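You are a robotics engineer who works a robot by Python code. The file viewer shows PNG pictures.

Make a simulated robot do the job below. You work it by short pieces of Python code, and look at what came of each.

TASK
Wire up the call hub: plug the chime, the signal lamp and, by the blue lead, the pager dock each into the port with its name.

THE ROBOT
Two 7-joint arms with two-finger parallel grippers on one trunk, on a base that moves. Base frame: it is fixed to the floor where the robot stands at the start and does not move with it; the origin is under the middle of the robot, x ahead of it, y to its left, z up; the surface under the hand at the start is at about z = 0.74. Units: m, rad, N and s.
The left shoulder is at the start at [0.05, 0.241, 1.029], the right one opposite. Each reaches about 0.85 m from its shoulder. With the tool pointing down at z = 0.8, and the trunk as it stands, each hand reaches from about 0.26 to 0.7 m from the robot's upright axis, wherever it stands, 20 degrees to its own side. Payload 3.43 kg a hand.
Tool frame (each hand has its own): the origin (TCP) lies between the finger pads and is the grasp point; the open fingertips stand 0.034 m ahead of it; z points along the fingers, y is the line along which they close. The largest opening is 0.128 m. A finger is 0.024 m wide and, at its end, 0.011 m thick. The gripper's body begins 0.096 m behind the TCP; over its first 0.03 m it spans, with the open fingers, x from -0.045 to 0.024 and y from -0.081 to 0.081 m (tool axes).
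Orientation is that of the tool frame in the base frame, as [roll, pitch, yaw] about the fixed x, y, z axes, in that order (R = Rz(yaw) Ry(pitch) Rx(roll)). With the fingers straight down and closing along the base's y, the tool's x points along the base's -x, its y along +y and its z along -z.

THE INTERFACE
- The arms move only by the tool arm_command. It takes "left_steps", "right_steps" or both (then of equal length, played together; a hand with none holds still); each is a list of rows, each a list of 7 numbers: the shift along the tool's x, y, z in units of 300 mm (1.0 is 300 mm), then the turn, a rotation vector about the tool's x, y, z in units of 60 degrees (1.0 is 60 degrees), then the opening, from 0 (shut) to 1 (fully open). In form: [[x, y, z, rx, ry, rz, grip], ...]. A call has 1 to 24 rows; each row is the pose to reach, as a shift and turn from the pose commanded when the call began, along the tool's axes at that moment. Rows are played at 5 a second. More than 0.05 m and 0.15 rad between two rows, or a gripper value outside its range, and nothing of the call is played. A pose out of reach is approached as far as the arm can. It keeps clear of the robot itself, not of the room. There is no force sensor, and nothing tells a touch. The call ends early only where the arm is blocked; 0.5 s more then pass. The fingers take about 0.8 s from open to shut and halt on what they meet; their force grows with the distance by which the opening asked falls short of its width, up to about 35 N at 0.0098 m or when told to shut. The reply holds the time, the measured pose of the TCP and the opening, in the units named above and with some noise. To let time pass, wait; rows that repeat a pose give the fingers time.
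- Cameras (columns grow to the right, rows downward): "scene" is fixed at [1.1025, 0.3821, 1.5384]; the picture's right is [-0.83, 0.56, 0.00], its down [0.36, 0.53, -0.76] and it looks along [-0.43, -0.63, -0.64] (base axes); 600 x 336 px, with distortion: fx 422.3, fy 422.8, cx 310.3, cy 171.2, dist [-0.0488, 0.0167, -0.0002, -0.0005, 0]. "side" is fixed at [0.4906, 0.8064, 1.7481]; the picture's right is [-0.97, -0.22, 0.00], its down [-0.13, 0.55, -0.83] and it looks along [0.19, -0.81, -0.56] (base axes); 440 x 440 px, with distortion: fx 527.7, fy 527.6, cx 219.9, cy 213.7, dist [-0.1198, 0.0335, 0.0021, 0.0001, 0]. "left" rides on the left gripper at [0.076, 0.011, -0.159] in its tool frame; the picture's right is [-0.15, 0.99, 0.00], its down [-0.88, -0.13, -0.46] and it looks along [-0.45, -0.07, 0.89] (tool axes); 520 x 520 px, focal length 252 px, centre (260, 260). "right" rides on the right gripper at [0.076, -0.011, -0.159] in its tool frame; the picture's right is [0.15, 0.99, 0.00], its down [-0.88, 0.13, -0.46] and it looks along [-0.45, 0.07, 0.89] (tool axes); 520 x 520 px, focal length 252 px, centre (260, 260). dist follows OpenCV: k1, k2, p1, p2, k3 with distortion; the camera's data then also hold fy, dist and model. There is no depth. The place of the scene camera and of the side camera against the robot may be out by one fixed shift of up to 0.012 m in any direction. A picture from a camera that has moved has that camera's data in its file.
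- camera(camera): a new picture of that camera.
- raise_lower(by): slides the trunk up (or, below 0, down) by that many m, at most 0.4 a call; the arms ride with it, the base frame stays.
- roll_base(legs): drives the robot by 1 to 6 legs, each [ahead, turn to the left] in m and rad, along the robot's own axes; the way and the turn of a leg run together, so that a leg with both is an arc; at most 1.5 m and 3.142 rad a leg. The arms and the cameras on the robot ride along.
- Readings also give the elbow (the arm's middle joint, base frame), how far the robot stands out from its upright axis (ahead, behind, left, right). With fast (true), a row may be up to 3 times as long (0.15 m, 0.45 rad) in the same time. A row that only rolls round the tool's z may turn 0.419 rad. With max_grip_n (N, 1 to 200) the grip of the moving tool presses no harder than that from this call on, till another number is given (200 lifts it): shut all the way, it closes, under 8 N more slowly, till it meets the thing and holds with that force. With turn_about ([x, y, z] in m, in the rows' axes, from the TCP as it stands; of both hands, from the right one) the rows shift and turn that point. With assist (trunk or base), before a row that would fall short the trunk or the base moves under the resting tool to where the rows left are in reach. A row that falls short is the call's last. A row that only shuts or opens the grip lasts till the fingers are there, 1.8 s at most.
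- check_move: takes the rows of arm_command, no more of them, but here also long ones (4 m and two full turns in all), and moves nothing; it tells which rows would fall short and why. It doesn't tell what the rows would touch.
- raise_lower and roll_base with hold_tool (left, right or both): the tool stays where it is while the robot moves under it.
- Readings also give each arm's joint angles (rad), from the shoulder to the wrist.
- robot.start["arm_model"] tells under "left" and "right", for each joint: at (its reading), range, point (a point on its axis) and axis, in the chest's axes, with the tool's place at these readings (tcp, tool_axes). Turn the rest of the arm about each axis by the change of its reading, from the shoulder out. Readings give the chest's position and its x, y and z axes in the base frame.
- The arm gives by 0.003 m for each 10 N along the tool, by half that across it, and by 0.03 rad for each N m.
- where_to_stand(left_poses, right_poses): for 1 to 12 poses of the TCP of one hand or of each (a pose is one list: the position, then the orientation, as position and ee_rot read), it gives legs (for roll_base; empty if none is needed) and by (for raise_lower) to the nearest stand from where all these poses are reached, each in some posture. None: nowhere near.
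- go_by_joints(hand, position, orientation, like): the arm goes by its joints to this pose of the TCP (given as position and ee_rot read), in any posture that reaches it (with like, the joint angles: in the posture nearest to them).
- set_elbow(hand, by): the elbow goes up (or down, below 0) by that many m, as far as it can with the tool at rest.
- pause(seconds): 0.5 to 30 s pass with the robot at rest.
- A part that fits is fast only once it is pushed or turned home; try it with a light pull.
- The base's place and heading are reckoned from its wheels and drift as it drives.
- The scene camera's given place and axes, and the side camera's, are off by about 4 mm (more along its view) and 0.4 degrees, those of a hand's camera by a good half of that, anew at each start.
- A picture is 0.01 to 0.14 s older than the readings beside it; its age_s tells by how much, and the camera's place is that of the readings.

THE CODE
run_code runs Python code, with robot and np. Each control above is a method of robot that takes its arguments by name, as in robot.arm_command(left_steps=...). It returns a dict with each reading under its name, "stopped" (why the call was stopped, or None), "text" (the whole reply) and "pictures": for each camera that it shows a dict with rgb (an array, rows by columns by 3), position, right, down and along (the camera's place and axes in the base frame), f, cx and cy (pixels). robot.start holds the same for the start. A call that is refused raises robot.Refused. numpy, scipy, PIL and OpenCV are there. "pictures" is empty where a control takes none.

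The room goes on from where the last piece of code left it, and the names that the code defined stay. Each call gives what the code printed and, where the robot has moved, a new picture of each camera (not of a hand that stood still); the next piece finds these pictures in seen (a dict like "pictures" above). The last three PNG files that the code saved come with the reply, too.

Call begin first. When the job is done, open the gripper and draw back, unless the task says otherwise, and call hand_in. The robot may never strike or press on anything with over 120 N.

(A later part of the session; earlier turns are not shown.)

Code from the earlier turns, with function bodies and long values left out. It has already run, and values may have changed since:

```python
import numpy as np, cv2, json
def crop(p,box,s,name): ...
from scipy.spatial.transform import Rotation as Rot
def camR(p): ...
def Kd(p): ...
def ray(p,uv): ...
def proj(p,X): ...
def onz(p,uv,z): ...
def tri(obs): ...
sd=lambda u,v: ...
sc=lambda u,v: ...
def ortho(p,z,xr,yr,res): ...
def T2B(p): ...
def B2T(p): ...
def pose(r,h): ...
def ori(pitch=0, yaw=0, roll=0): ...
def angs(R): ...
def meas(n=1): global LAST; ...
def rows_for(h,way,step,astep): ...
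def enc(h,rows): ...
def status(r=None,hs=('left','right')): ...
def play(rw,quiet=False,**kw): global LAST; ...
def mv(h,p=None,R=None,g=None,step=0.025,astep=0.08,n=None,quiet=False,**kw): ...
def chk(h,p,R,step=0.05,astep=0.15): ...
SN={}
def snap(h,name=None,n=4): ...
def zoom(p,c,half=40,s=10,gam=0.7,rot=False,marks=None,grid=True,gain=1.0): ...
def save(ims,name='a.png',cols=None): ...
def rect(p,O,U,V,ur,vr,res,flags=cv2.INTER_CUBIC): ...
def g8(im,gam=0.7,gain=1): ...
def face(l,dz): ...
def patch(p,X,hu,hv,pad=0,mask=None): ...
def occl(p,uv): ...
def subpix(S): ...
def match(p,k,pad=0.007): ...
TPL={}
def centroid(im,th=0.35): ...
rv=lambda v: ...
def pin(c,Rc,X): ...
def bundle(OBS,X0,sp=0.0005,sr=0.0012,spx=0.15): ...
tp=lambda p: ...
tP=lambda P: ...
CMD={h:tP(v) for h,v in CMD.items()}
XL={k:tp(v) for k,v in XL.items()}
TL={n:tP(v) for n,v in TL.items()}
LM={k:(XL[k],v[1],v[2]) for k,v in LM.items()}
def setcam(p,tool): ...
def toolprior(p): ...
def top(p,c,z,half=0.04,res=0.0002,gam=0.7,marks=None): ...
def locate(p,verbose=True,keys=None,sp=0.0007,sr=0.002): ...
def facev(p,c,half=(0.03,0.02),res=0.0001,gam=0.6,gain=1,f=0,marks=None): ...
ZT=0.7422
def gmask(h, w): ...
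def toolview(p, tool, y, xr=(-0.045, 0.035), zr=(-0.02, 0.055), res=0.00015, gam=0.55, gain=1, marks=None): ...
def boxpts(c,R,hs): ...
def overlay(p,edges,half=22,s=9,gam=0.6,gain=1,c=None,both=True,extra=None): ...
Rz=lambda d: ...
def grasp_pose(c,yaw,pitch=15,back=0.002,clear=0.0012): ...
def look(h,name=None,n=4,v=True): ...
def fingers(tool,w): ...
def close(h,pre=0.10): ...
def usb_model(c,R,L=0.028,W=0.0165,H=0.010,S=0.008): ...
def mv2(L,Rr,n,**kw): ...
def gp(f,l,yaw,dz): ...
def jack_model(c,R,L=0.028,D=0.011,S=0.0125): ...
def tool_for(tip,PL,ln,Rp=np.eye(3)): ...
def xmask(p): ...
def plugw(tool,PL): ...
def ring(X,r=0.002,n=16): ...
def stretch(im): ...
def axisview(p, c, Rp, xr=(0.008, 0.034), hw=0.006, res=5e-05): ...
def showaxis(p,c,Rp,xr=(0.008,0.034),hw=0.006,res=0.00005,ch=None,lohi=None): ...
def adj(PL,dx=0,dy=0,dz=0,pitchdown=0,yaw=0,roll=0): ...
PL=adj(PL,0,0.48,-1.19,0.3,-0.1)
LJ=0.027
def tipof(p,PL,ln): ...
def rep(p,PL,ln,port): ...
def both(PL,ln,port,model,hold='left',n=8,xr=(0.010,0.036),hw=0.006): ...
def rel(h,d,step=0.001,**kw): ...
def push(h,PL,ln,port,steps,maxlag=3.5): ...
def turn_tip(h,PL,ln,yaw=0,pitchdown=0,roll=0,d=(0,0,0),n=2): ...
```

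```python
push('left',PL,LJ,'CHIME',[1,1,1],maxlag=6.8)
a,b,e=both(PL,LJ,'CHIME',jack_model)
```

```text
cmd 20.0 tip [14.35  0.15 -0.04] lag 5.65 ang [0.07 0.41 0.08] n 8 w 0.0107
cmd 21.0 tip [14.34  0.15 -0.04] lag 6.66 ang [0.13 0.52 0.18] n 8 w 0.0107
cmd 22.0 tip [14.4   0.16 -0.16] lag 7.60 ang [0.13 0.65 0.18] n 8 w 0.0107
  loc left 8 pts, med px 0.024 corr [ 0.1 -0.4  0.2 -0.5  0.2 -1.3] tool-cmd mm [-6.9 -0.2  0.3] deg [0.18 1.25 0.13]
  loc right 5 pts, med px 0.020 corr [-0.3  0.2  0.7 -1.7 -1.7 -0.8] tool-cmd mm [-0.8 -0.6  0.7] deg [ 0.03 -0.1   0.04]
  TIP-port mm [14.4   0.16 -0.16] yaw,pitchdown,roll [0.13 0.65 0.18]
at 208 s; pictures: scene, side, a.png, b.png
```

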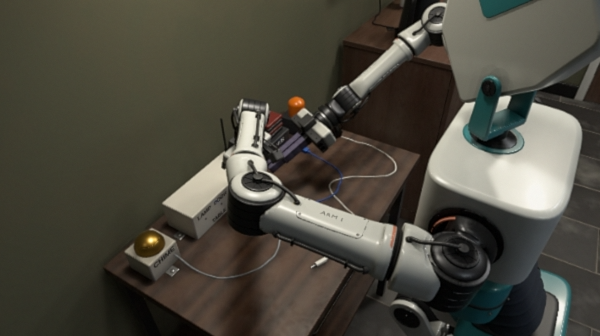

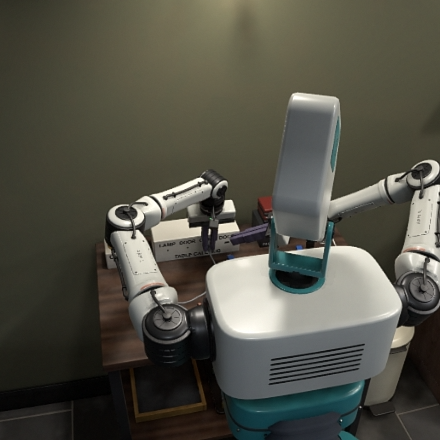

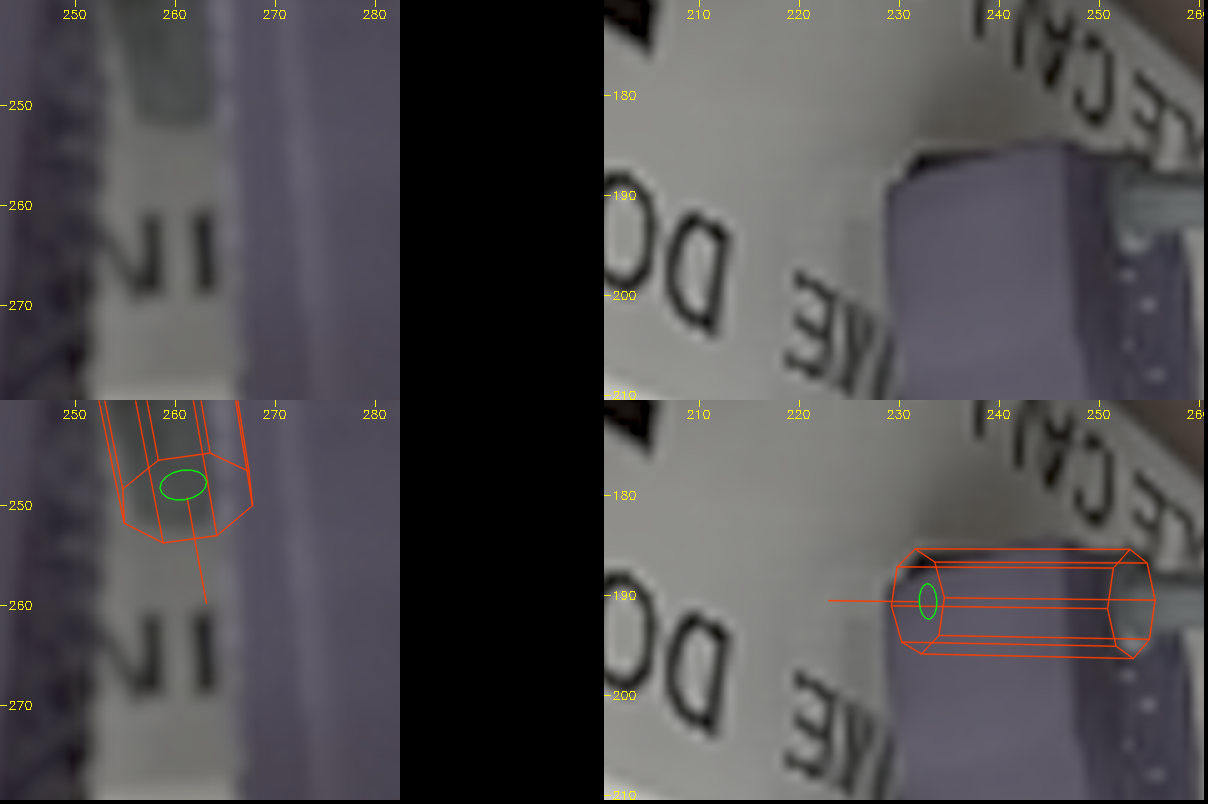

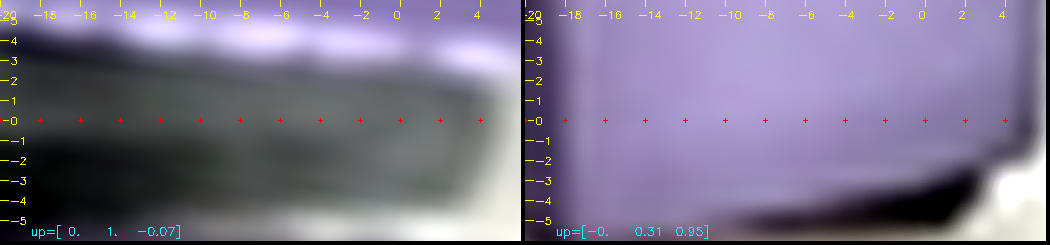

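```python
turn_tip('left',PL,LJ-0.007,pitchdown=0.5,d=(-7.5,0,0),n=6)
push('left',PL,LJ,'CHIME',[0,-1,-0.8,1.6])
mv('left',g=0.19,n=5)
rel('left',[-3,0,15],step=0.004,quiet=True)
rel('left',[-20,15,55],step=0.012); robot.pause(seconds=0.5)
a=look('left','gdL',8); b=look('right','gdR',8)
cs=XL['CHIME']+[0.0143-LJ,0,0]; m=jack_model(cs,np.eye(3))
save([overlay(a,m,22,10,gam=0.6),overlay(b,m,(30,22),10)],'a.png')
```

```text
cmd 14.5 tip [14.29  0.15  0.01] lag 0.21 ang [ 0.11 -0.31 -0.06] n 8 w 0.0107
cmd 13.5 tip [14.32  0.16 -0.03] lag -0.82 ang [ 0.04 -0.41 -0.14] n 8 w 0.0107
cmd 12.7 tip [14.38  0.2  -0.04] lag -1.68 ang [ 0.08 -0.53 -0.12] n 9 w 0.0107
cmd 14.3 tip [14.38  0.21 -0.07] lag -0.08 ang [ 0.04 -0.44 -0.18] n 9 w 0.0107
  left p [-0.0237  0.0012  0.815 ] ang [15.6  0.1  0. ] dev mm [-0.   1.5 -0.4] devdeg [ 0.03 -0.24 -0.  ] w 0.0245
  left p [-0.0455  0.0153  0.8858] ang [15.6  0.1  0.1] dev mm [1.3 0.6 0.4] devdeg [ 0.14 -0.18  0.03] w 0.0245
  loc left 5 pts, med px 0.016 corr [-0.8 -0.3 -0.5 -0.8  0.3 -1.4] tool-cmd mm [ 0.2  0.5 -0. ] deg [ 0.06 -0.16 -0.06]
  loc right 10 pts, med px 0.018 corr [-0.6 -0.3  0.2 -1.3 -2.5  1.2] tool-cmd mm [-0.2 -0.8 -0. ] deg [ 0.09 -0.06  0.03]
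at 218 s; pictures: scene, left, side, a.png
```

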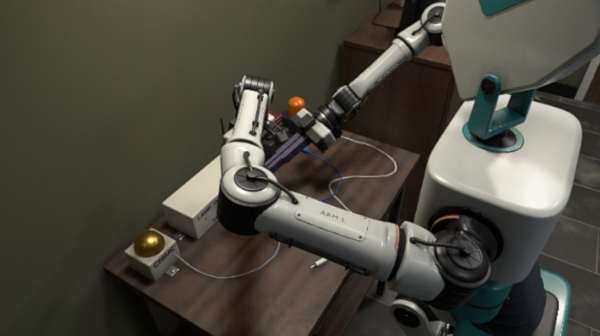

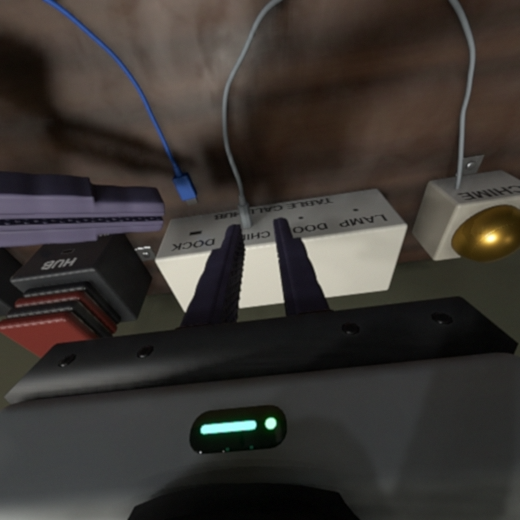

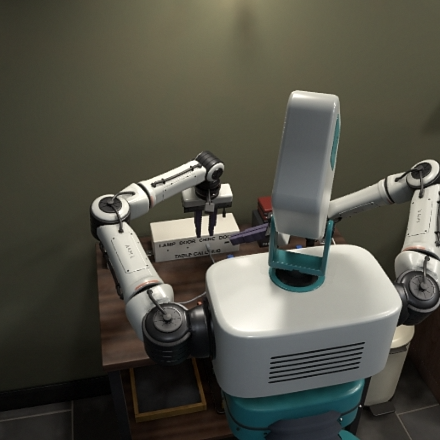

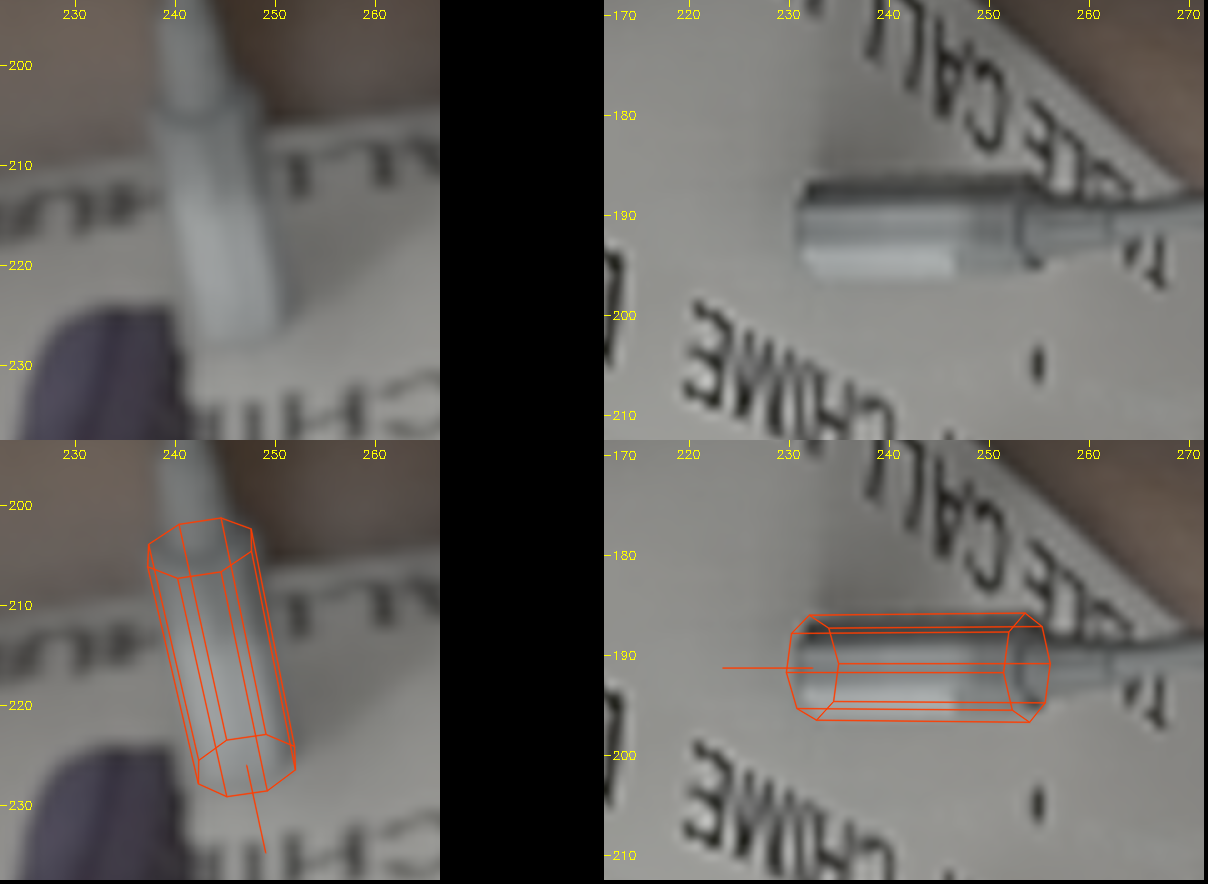

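```python
mv('right',[-0.13,-0.20,0.89],ori(55,45),quiet=True)
mv('right',[-0.14,-0.32,0.95],ori(25,15),quiet=True)
mv('left',[-0.17,0.08,0.95],ori(12,0),g=0.6); robot.pause(seconds=0.5)
a=look('left','Lt2')
save(top(a,(-0.17,0.05),0.744,(0.2,0.3),0.0006))
WC=np.array([-0.2945,0.0705,ZT+0.0055])
save([top(a,WC,ZT+0.0055,0.035),top(SN['Rw'],WC,ZT+0.0055,0.035),top(SN['Rtop'],WC,ZT+0.0055,0.035)],'b.png')
```

```text
left p [-0.1698  0.0807  0.9493] ang [12.  -0.   0.1] dev mm [ 0.2  0.7 -0.7] devdeg [ 0.09 -0.03 -0.01] w 0.0765
  loc left 6 pts, med px 0.015 corr [ 0.2 -0.7 -0.3 -2.3 -0.2 -0.4] tool-cmd mm [ 0.5  0.2 -0.7] deg [-0.04  0.02 -0.08]
at 224 s; pictures: scene, right, left, side, a.png, b.png
```

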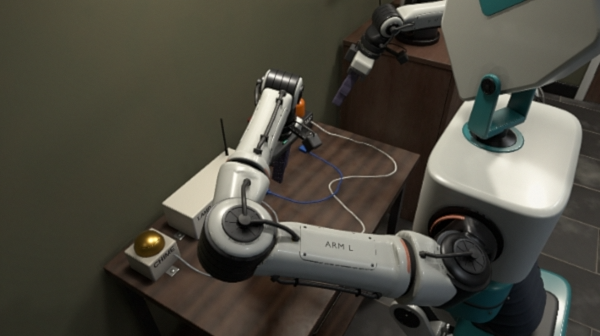

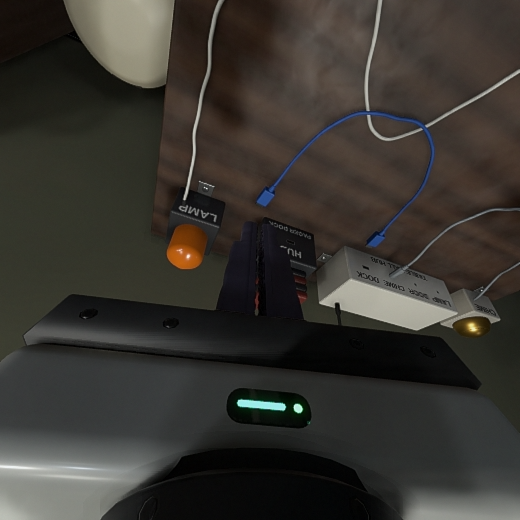

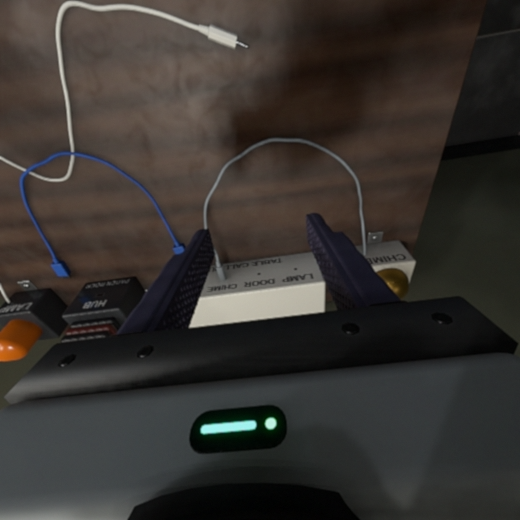

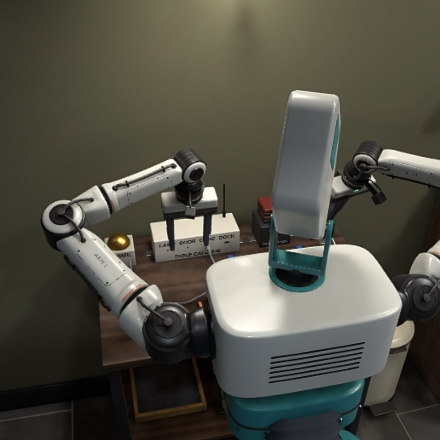

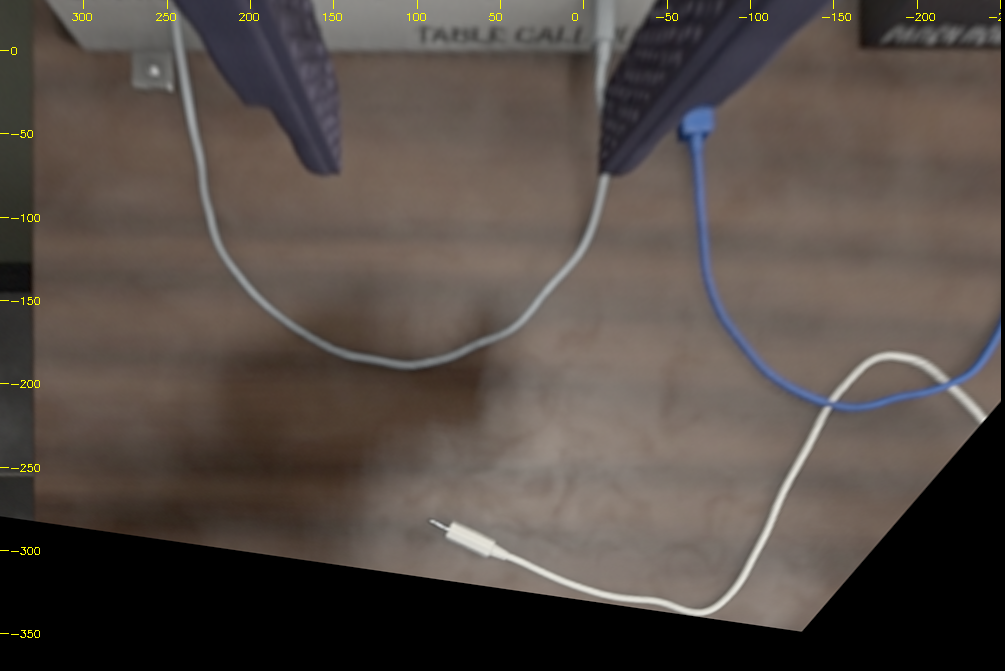

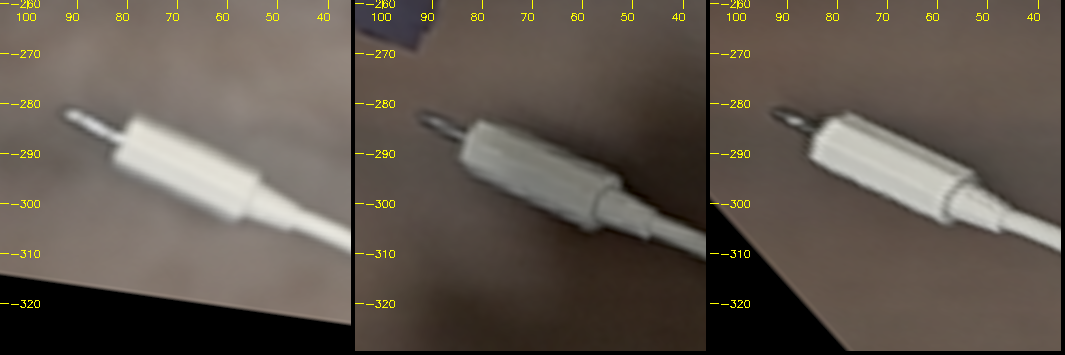

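```python
WC=np.array([-0.2935,0.0680,ZT+0.0052]); pw,Rw=grasp_pose(WC,65,back=0.0015)
chk('left',pw+[0,0,0.06],Rw)
mv('left',pw+[0,0,0.06],Rw,g=0.19)
chk('left',pw,Rw)
mv('left',pw+[0,0,0.012],Rw,step=0.01); robot.pause(seconds=0.5)
a=look('left')
save([overlay(a,jack_model(WC,Rz(65),S=0.014),30,8,extra=fingers(a['tool'],a['w']))])
```

```text
every row is in reach
  left p [-0.298   0.0599  0.8396] ang [15.2 64.8  0.1] dev mm [-0.1  1.2  0.3] devdeg [ 0.23  0.05 -0.18] w 0.0243
every row is in reach
  left p [-0.2971  0.0607  0.7908] ang [15.1 64.8  0.1] dev mm [ 0.8  2.1 -0.5] devdeg [ 0.18  0.08 -0.23] w 0.0243
  locate: too few 1
at 229 s; pictures: scene, left, side, a.png
```

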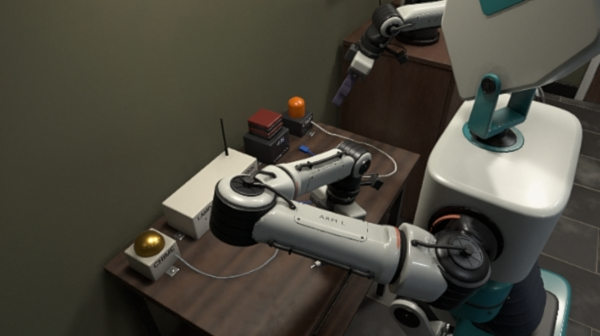

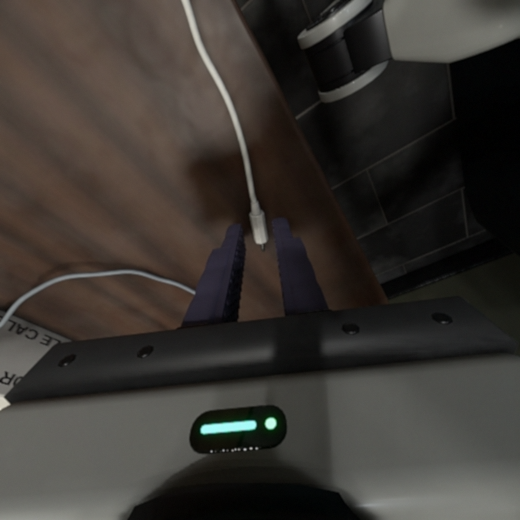

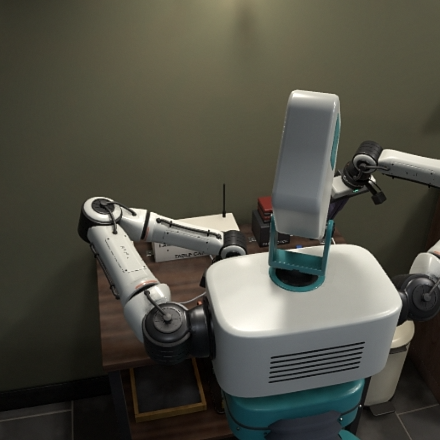

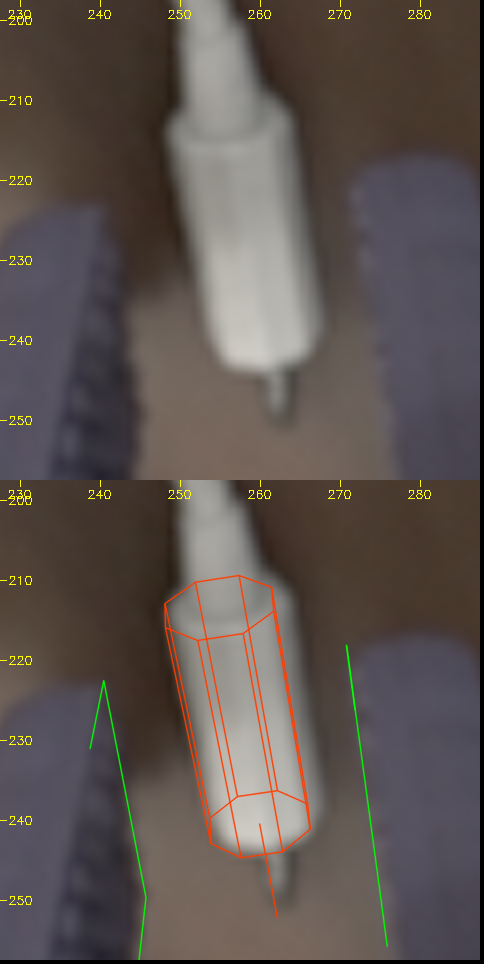

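```python
mv('left',pw+Rz(65)@[0,0.0003,0],Rw,step=0.004,quiet=True); robot.pause(seconds=0.5)
close('left')
PLw=(Rw.T@(WC-pw),Rw.T@Rz(65)); PLw=adj(PLw,0,0.5,-0.6); LJ=0.028
mv('left',pw+[0,0,0.07],step=0.01,quiet=True)
p1,R1=tool_for([-0.20,0.14,0.83],PLw,LJ,Rz(30)); mv('left',p1,R1,step=0.012,astep=0.06,quiet=True)
p1,R1=tool_for([-0.10,0.13,0.82],PLw,LJ,Rz(5)); mv('left',p1,R1,step=0.012,astep=0.06,quiet=True)
p1,R1=tool_for(XL['LAMP']+[-0.055,0,0],PLw,LJ); mv('left',p1,R1,step=0.01,astep=0.06)
OBp=np.array([-0.08,0.035,0.855])
chk('right',[-0.12,-0.10,0.89],ori(62,55))
mv('right',[-0.12,-0.10,0.89],ori(62,55),quiet=True)
chk('right',OBp,ori(62,62))
```

```text
left p [-0.2974  0.0587  0.7795] ang [15.1 65.3  0.2] dev mm [ 0.8 -0.1  0.2] devdeg [0.2  0.13 0.3 ] w 0.0105
  left p [-0.0925  0.1208  0.8143] ang [15.3  0.2  0.3] dev mm [ 0.8  1.6 -0.8] devdeg [ 0.25 -0.3   0.21] w 0.0105
every row is in reach
every row is in reach
at 245 s; pictures: scene, right, left, side
```

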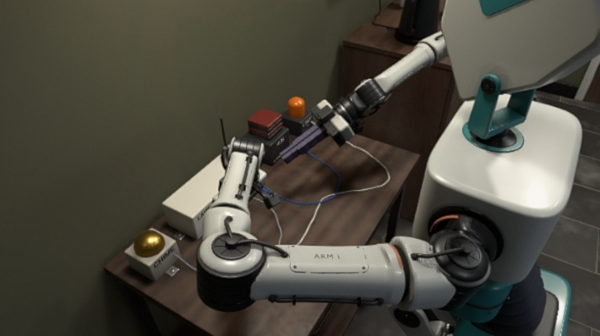

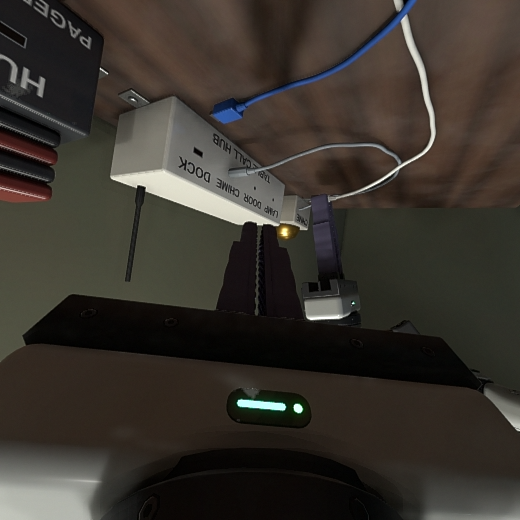

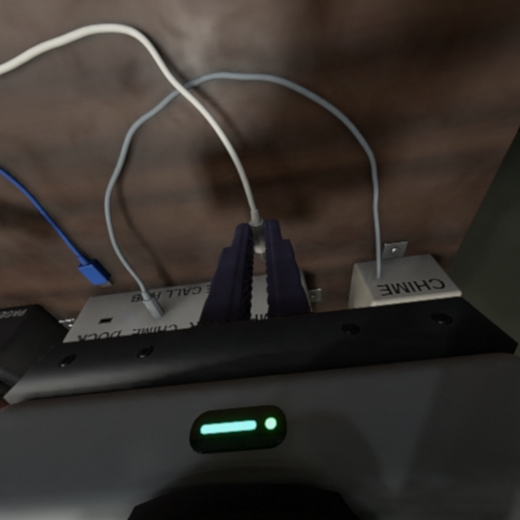

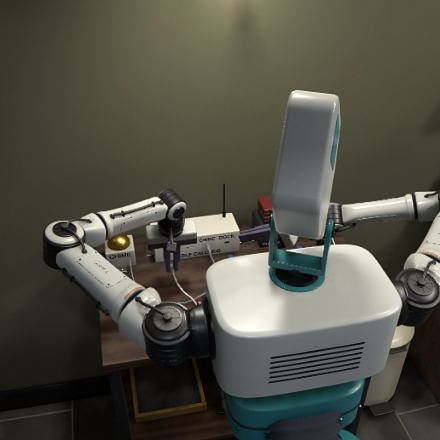

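```python
mv('right',OBp,ori(62,62),step=0.015); robot.pause(seconds=0.5)
a2=look('left','w2L',12); b2=look('right','w2R',12)
p1,R1=tool_for(XL['LAMP']+[-0.015,0,0],PLw,LJ); mv('left',p1,R1,step=0.008); robot.pause(seconds=0.5)
a=look('left','w1L',12); b=look('right','w1R',12)
c2,Rp2=plugw(a2['tool'],PLw); c,Rp=plugw(a['tool'],PLw)
save([showaxis(a2,c2,Rp2),showaxis(a2,c2,Rp2,ch=[-1,1,0]),showaxis(b2,c2,Rp2),showaxis(b2,c2,Rp2,xr=(-0.036,-0.01)),showaxis(a,c,Rp),showaxis(b,c,Rp),showaxis(a2,c2,Rp2,xr=(-0.036,-0.01)),showaxis(b,c,Rp,xr=(-0.036,-0.01))],'a.png',2)
```

```text
right p [-0.0799  0.0361  0.8538] ang [62.1 61.8  0. ] dev mm [ 0.1  1.1 -1.2] devdeg [ 0.05 -0.01 -0.22] w 0.0035
  locate: too few 0
  loc right 14 pts, med px 0.034 corr [-0.8 -1.4  1.3  0.9 -4.7 -1. ] tool-cmd mm [-0.3 -0.6  0.5] deg [ 0.15 -0.31 -0.28]
  left p [-0.0524  0.1201  0.8144] ang [14.8  0.2 -0. ] dev mm [ 0.8  0.8 -0.7] devdeg [-0.03  0.22  0.19] w 0.0105
  locate: too few 0
  loc right 12 pts, med px 0.028 corr [-0.9 -1.2  1.2 -0.7 -3.9 -0.7] tool-cmd mm [-0.3 -0.7  0.4] deg [ 0.13 -0.3  -0.3 ]
at 249 s; pictures: scene, right, left, side, a.png
```

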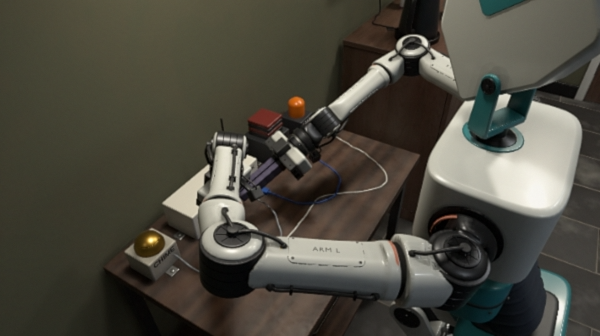

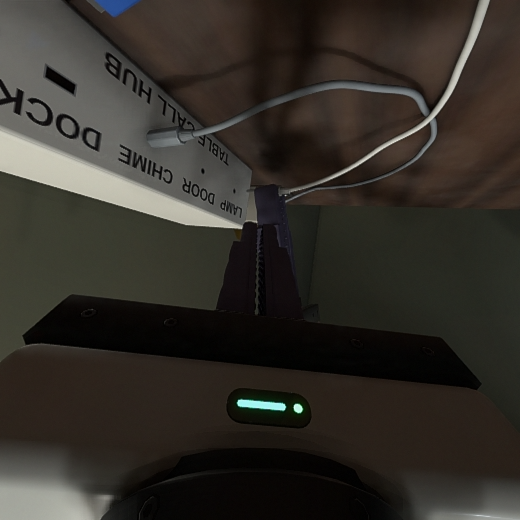

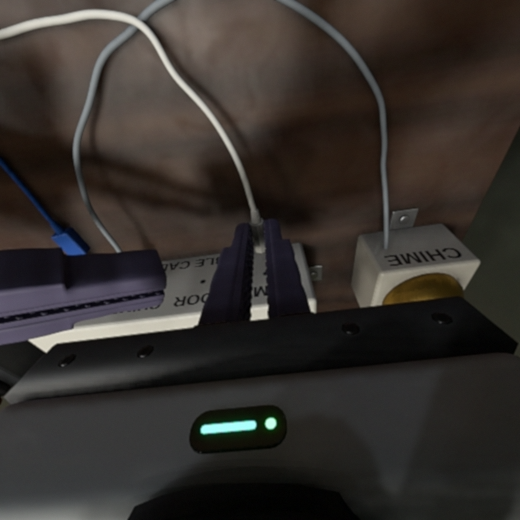

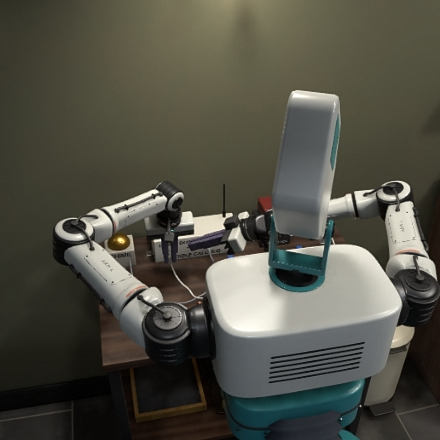

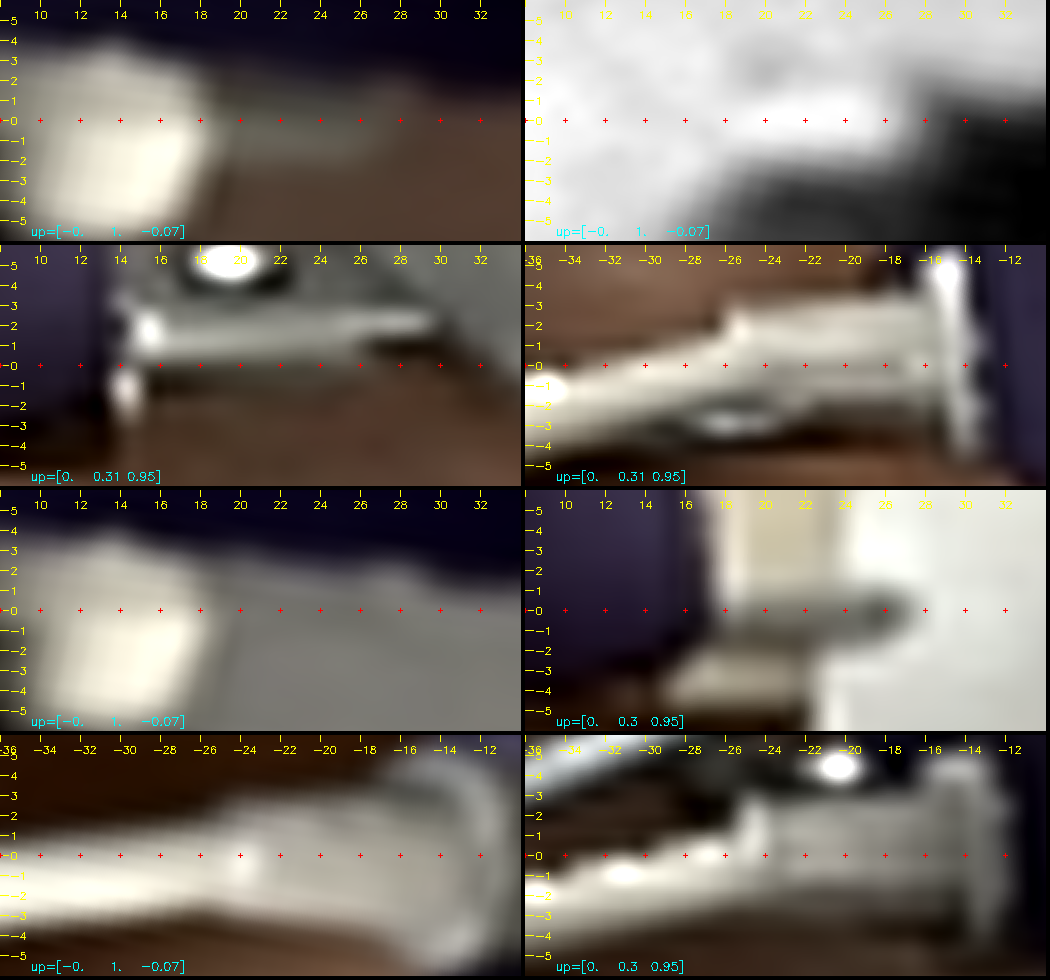

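```python
save([facev(SN[n],(0.26,0.77),(0.05,0.035),0.00025) for n in ['Lc5','Lc4','Lc1','Rc3']],'b.png')
mv('right',OBp+[-0.012,-0.04,0.005],ori(62,60),step=0.012,quiet=True); robot.pause(seconds=0.5)
a=look('left','w1L',12); b=look('right','w1R',12); c,Rp=plugw(a['tool'],PLw)
print([k for k,_ in a.get('obs',[])])
```

```text
loc left 3 pts, med px 0.031 corr [-0.2 -0.2  0.4  1.2 -0.2 -0.7] tool-cmd mm [-0.2  0.3  0.1] deg [0.02 0.11 0.16]
  loc right 13 pts, med px 0.022 corr [ 0.2 -1.1  0.3 -0.3 -2.8 -1.4] tool-cmd mm [-0.3 -1.2  0.2] deg [ 0.18 -0.26  0.15]
['t4', 'b2', 'b3']
at 251 s; pictures: scene, right, side, b.png
```

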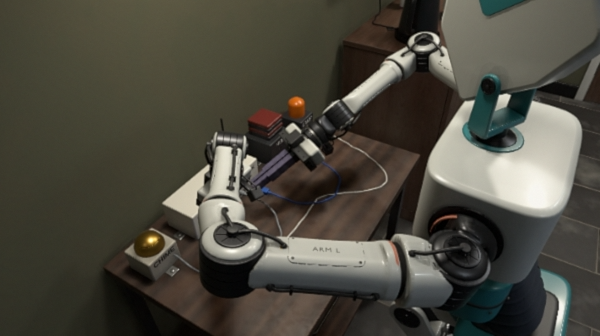

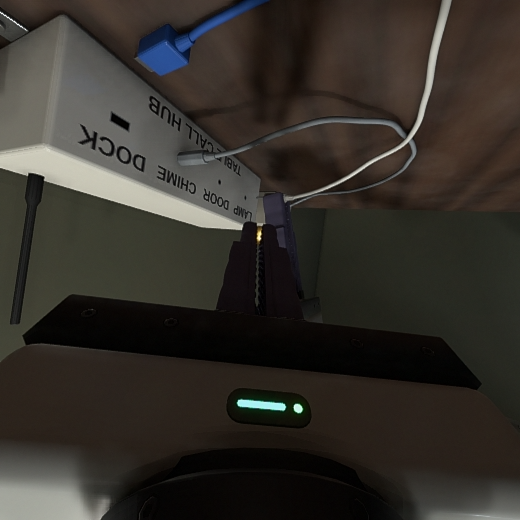

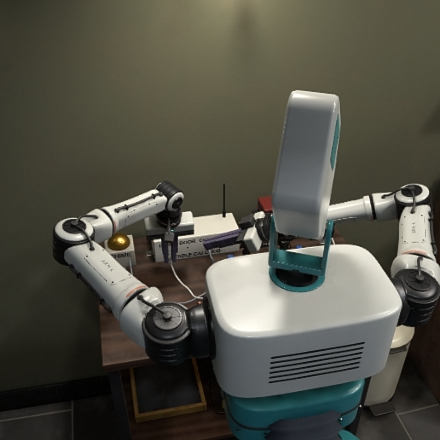

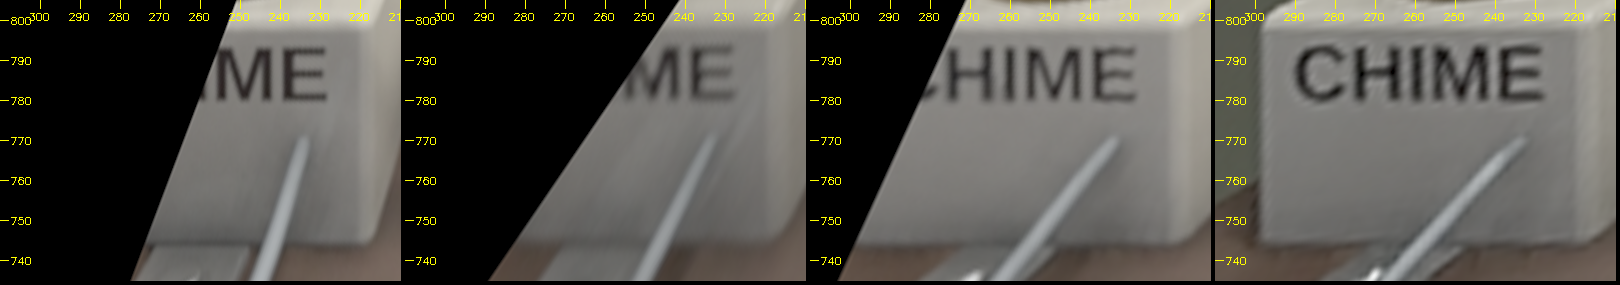

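```python
for k,l in(('c0',0.242),('c1',0.273)):
    X=np.array([0,l,0.787]); LM[k]=(X,0.016,0.009); TPL[k]=cv2.GaussianBlur(patch(SN['Rc3'],X,0.016,0.009)[0],(0,0),2.0)
    ob=[]
    for n,p in SN.items():
        if n in TL or len(p.get('obs',[]))>=8:
            m=match(p,k,0.004)
            if m and m[1]>0.88: ob.append((p,m[0]))
    Y,e=tri(ob); print(k,len(ob),Y,(e*1000).round(2)); XL[k]=Y; LM[k]=(Y,0.016,0.009)
locate(a); locate(SN['w2L']); c,Rp=plugw(a['tool'],PLw); c2,Rp2=plugw(SN['w2L']['tool'],PLw)
p1,R1=tool_for(XL['LAMP']+[-0.004,0,0],PLw,LJ); mv('left',p1,R1,step=0.003); robot.pause(seconds=0.5)
a,b,e=both(PLw,LJ,'LAMP',jack_model,n=12); c,Rp=plugw(a['tool'],PLw)
save([showaxis(a2,c2,Rp2,lohi=(30,110)),showaxis(b,c,Rp),showaxis(a2,c2,Rp2,xr=(-0.036,-0.01)),showaxis(b,c,Rp,xr=(-0.036,-0.01))],'c.png',2)
```

```text
c0 3 [0.0002 0.2423 0.7868] [0.07 0.15 0.21]
c1 2 [0.0004 0.2734 0.7868] [0.04 0.04]
  loc left 5 pts, med px 0.036 corr [-0.1 -0.3  0.1 -0.1 -0.3 -0.8] tool-cmd mm [-0.   0.3 -0.1] deg [-0.05  0.11  0.15]
  loc left 2 pts, med px 0.013 corr [-0.1  0.1  0.1  0.6 -0.1 -0.1] tool-cmd mm [ 0.2  0.5 -0.8] deg [0.02 0.13 0.15]
  left p [-0.0424  0.1204  0.8155] ang [14.8  0.2 -0. ] dev mm [-0.2  1.1  0.4] devdeg [-0.03  0.16  0.19] w 0.0105
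  loc left 5 pts, med px 0.044 corr [ 0.2 -0.  -0.4 -0.7 -0.2 -0.1] tool-cmd mm [-0.3  0.1  0.3] deg [-0.05  0.1   0.16]
  loc right 13 pts, med px 0.024 corr [ 0.  -0.9  0.4 -0.3 -2.9 -1.2] tool-cmd mm [-0.3 -1.1  0.2] deg [ 0.18 -0.27  0.16]
  TIP-port mm [-4.31  0.17  0.26] yaw,pitchdown,roll [ 0.16  0.1  -0.05]
at 253 s; pictures: scene, left, side, a.png, b.png, c.png
```

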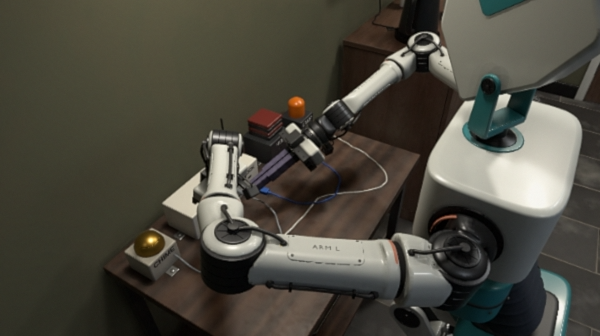

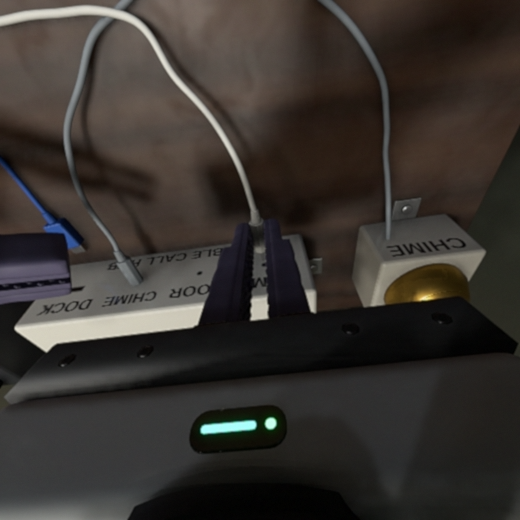

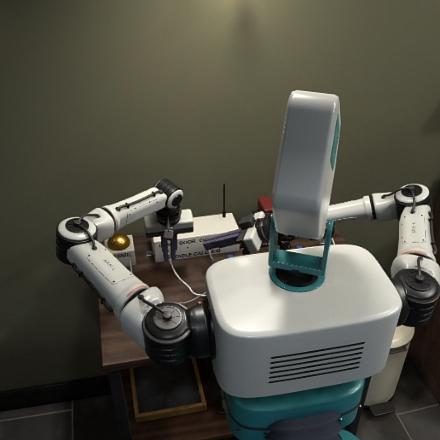

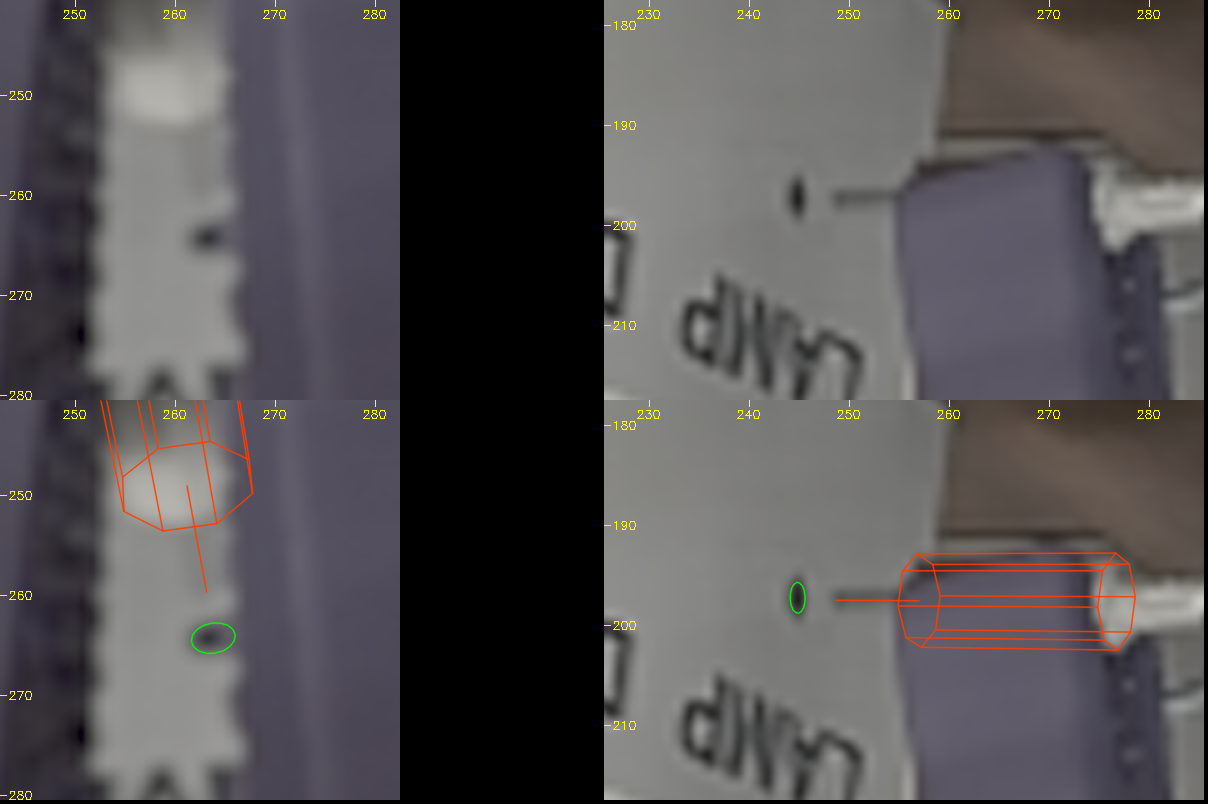

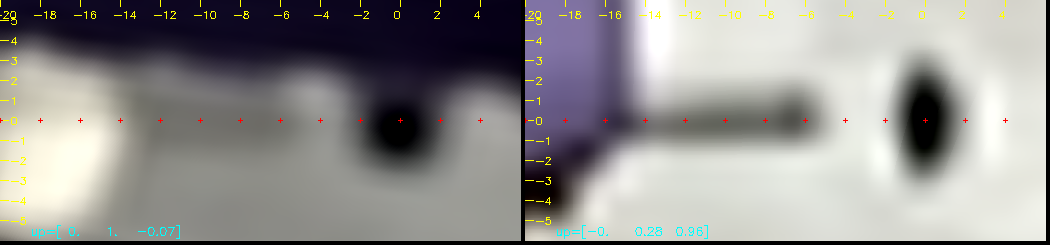

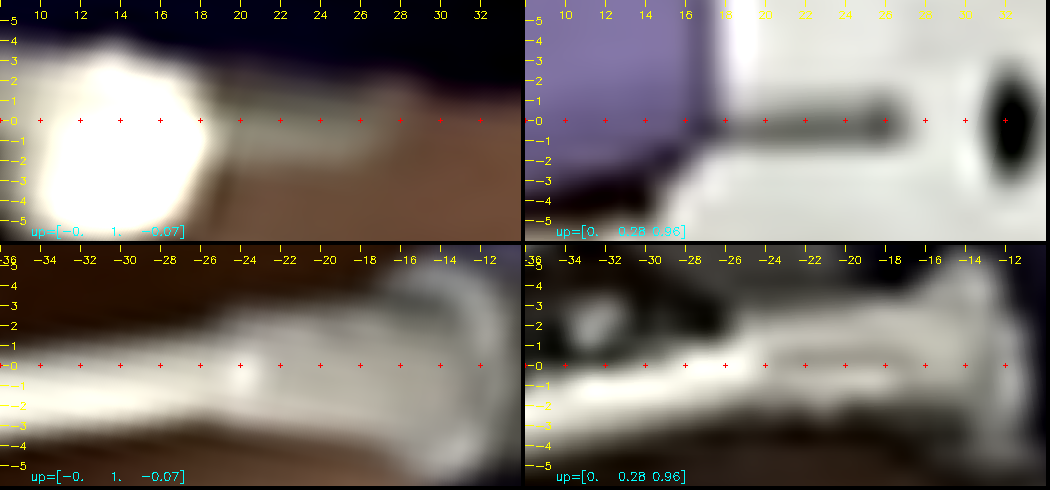

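```python
PLw=adj(PLw,-0.3,-0.25,0.15,0.6); 
e=rep(a,PLw,LJ,'LAMP')
turn_tip('left',PLw,LJ,pitchdown=-0.6,d=(1.5,-e[1]*1000,-e[2]*1000))
push('left',PLw,LJ,'LAMP',[0.5,2.5,3])
a,b,e=both(PLw,LJ,'LAMP',jack_model)
```

```text
TIP-port mm [-4.61 -0.08  0.12] yaw,pitchdown,roll [ 0.16  0.7  -0.05]
cmd -2.3 tip [-2.4  -0.15  0.3 ] lag 0.10 ang [ 0.17  0.03 -0.16] n 5 w 0.0105
cmd 0.2 tip [-0.07  0.19  0.25] lag 0.27 ang [ 0.13  0.05 -0.19] n 6 w 0.0105
cmd 3.2 tip [ 3.28 -0.06 -0.33] lag -0.08 ang [ 0.07  0.09 -0.22] n 7 w 0.0105
  loc left 7 pts, med px 0.033 corr [ 0.2 -0.8  0.7  0.1 -0.2  0.2] tool-cmd mm [ 0.1  0.2 -0. ] deg [-0.22  0.09  0.07]
  loc right 13 pts, med px 0.025 corr [ 0.  -0.9  0.4 -0.2 -2.9 -1.1] tool-cmd mm [-0.3 -1.2  0.2] deg [ 0.18 -0.27  0.16]
  TIP-port mm [ 3.28 -0.06 -0.33] yaw,pitchdown,roll [ 0.07  0.09 -0.22]
at 257 s; pictures: scene, left, side, a.png, b.png
```

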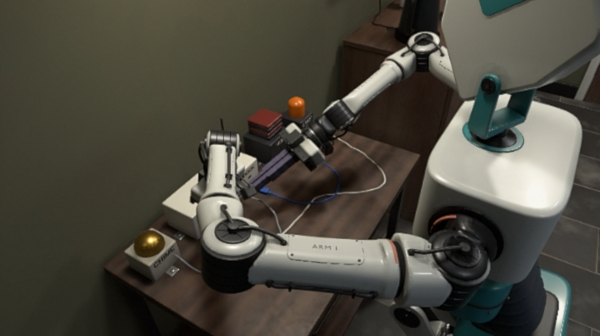

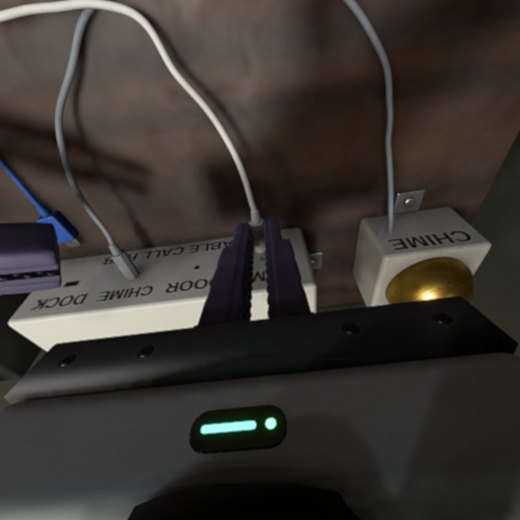

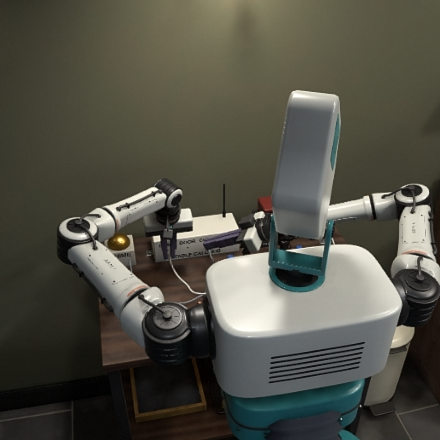

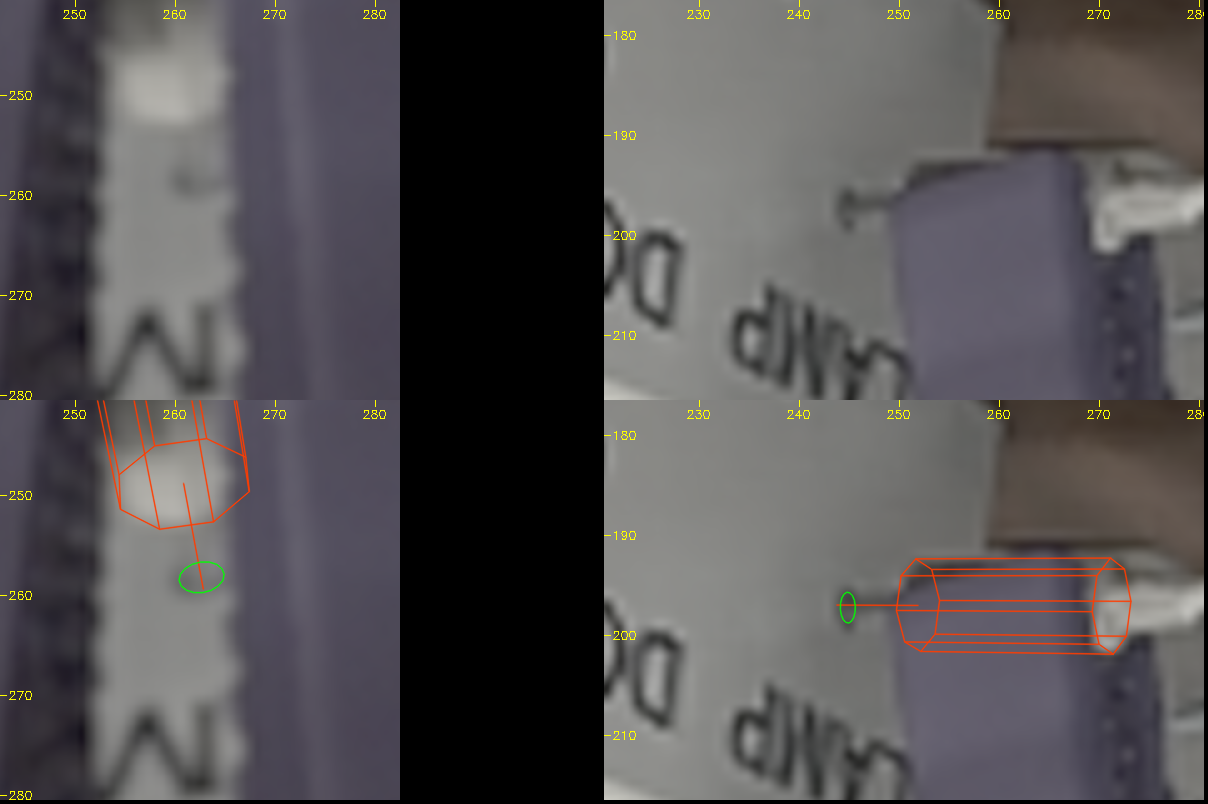

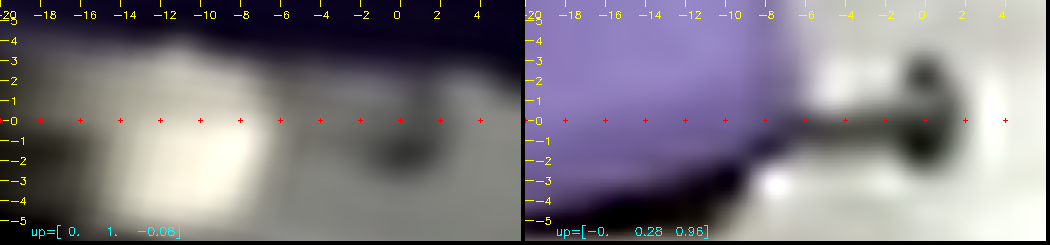

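```python
push('left',PLw,LJ,'LAMP',[2,2,2,2],maxlag=6)
turn_tip('left',PLw,LJ-0.005,pitchdown=-0.5)
push('left',PLw,LJ,'LAMP',[1.5,1.5,1.5,1.5,1.2,1,1,1],maxlag=6.5)
a,b,e=both(PLw,LJ,'LAMP',jack_model)
```

```text
cmd 5.2 tip [ 4.66 -0.07 -0.35] lag 0.54 ang [ 0.06  0.18 -0.24] n 7 w 0.0105
cmd 7.2 tip [ 5.72 -0.06 -0.32] lag 1.48 ang [ 0.08  0.29 -0.01] n 8 w 0.0105
cmd 9.2 tip [ 7.67 -0.06 -0.31] lag 1.53 ang [ 0.01  0.13 -0.08] n 8 w 0.0105
cmd 11.2 tip [ 8.83 -0.08 -0.33] lag 2.37 ang [ 0.03  0.28 -0.04] n 8 w 0.0105
cmd 12.7 tip [ 9.4  -0.08 -0.36] lag 3.30 ang [-0.15 -0.01 -0.02] n 8 w 0.0105
cmd 14.2 tip [ 9.91 -0.13 -0.4 ] lag 4.29 ang [-0.09  0.19  0.03] n 8 w 0.0105
cmd 15.7 tip [10.55 -0.09 -0.5 ] lag 5.15 ang [-0.13  0.28  0.03] n 8 w 0.0105
cmd 17.2 tip [10.93 -0.12 -0.62] lag 6.27 ang [-0.07  0.41  0.13] n 8 w 0.0105
cmd 18.4 tip [13.33 -0.12 -0.58] lag 5.07 ang [-0.11  0.27  0.07] n 8 w 0.0105
cmd 19.4 tip [14.29 -0.11 -0.55] lag 5.10 ang [-0.15  0.29 -0.  ] n 9 w 0.0105
cmd 20.4 tip [14.9  -0.12 -0.59] lag 5.50 ang [-0.1   0.46  0.02] n 9 w 0.0105
cmd 21.4 tip [14.94 -0.12 -0.64] lag 6.46 ang [-0.05  0.69  0.09] n 9 w 0.0105
  loc left 9 pts, med px 0.045 corr [-0.1 -0.3  0.3 -0.2  2.1 -0.7] tool-cmd mm [-5.8  0.   0.4] deg [ 0.09  1.19 -0.06]
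  loc right 13 pts, med px 0.024 corr [-0.9  0.4  0.2  0.9 -4.  -0.7] tool-cmd mm [-1.2 -1.3  1. ] deg [ 0.17 -0.38  0.14]
  TIP-port mm [14.94 -0.12 -0.64] yaw,pitchdown,roll [-0.06  0.69  0.09]
at 271 s; pictures: scene, left, side, a.png, b.png
```

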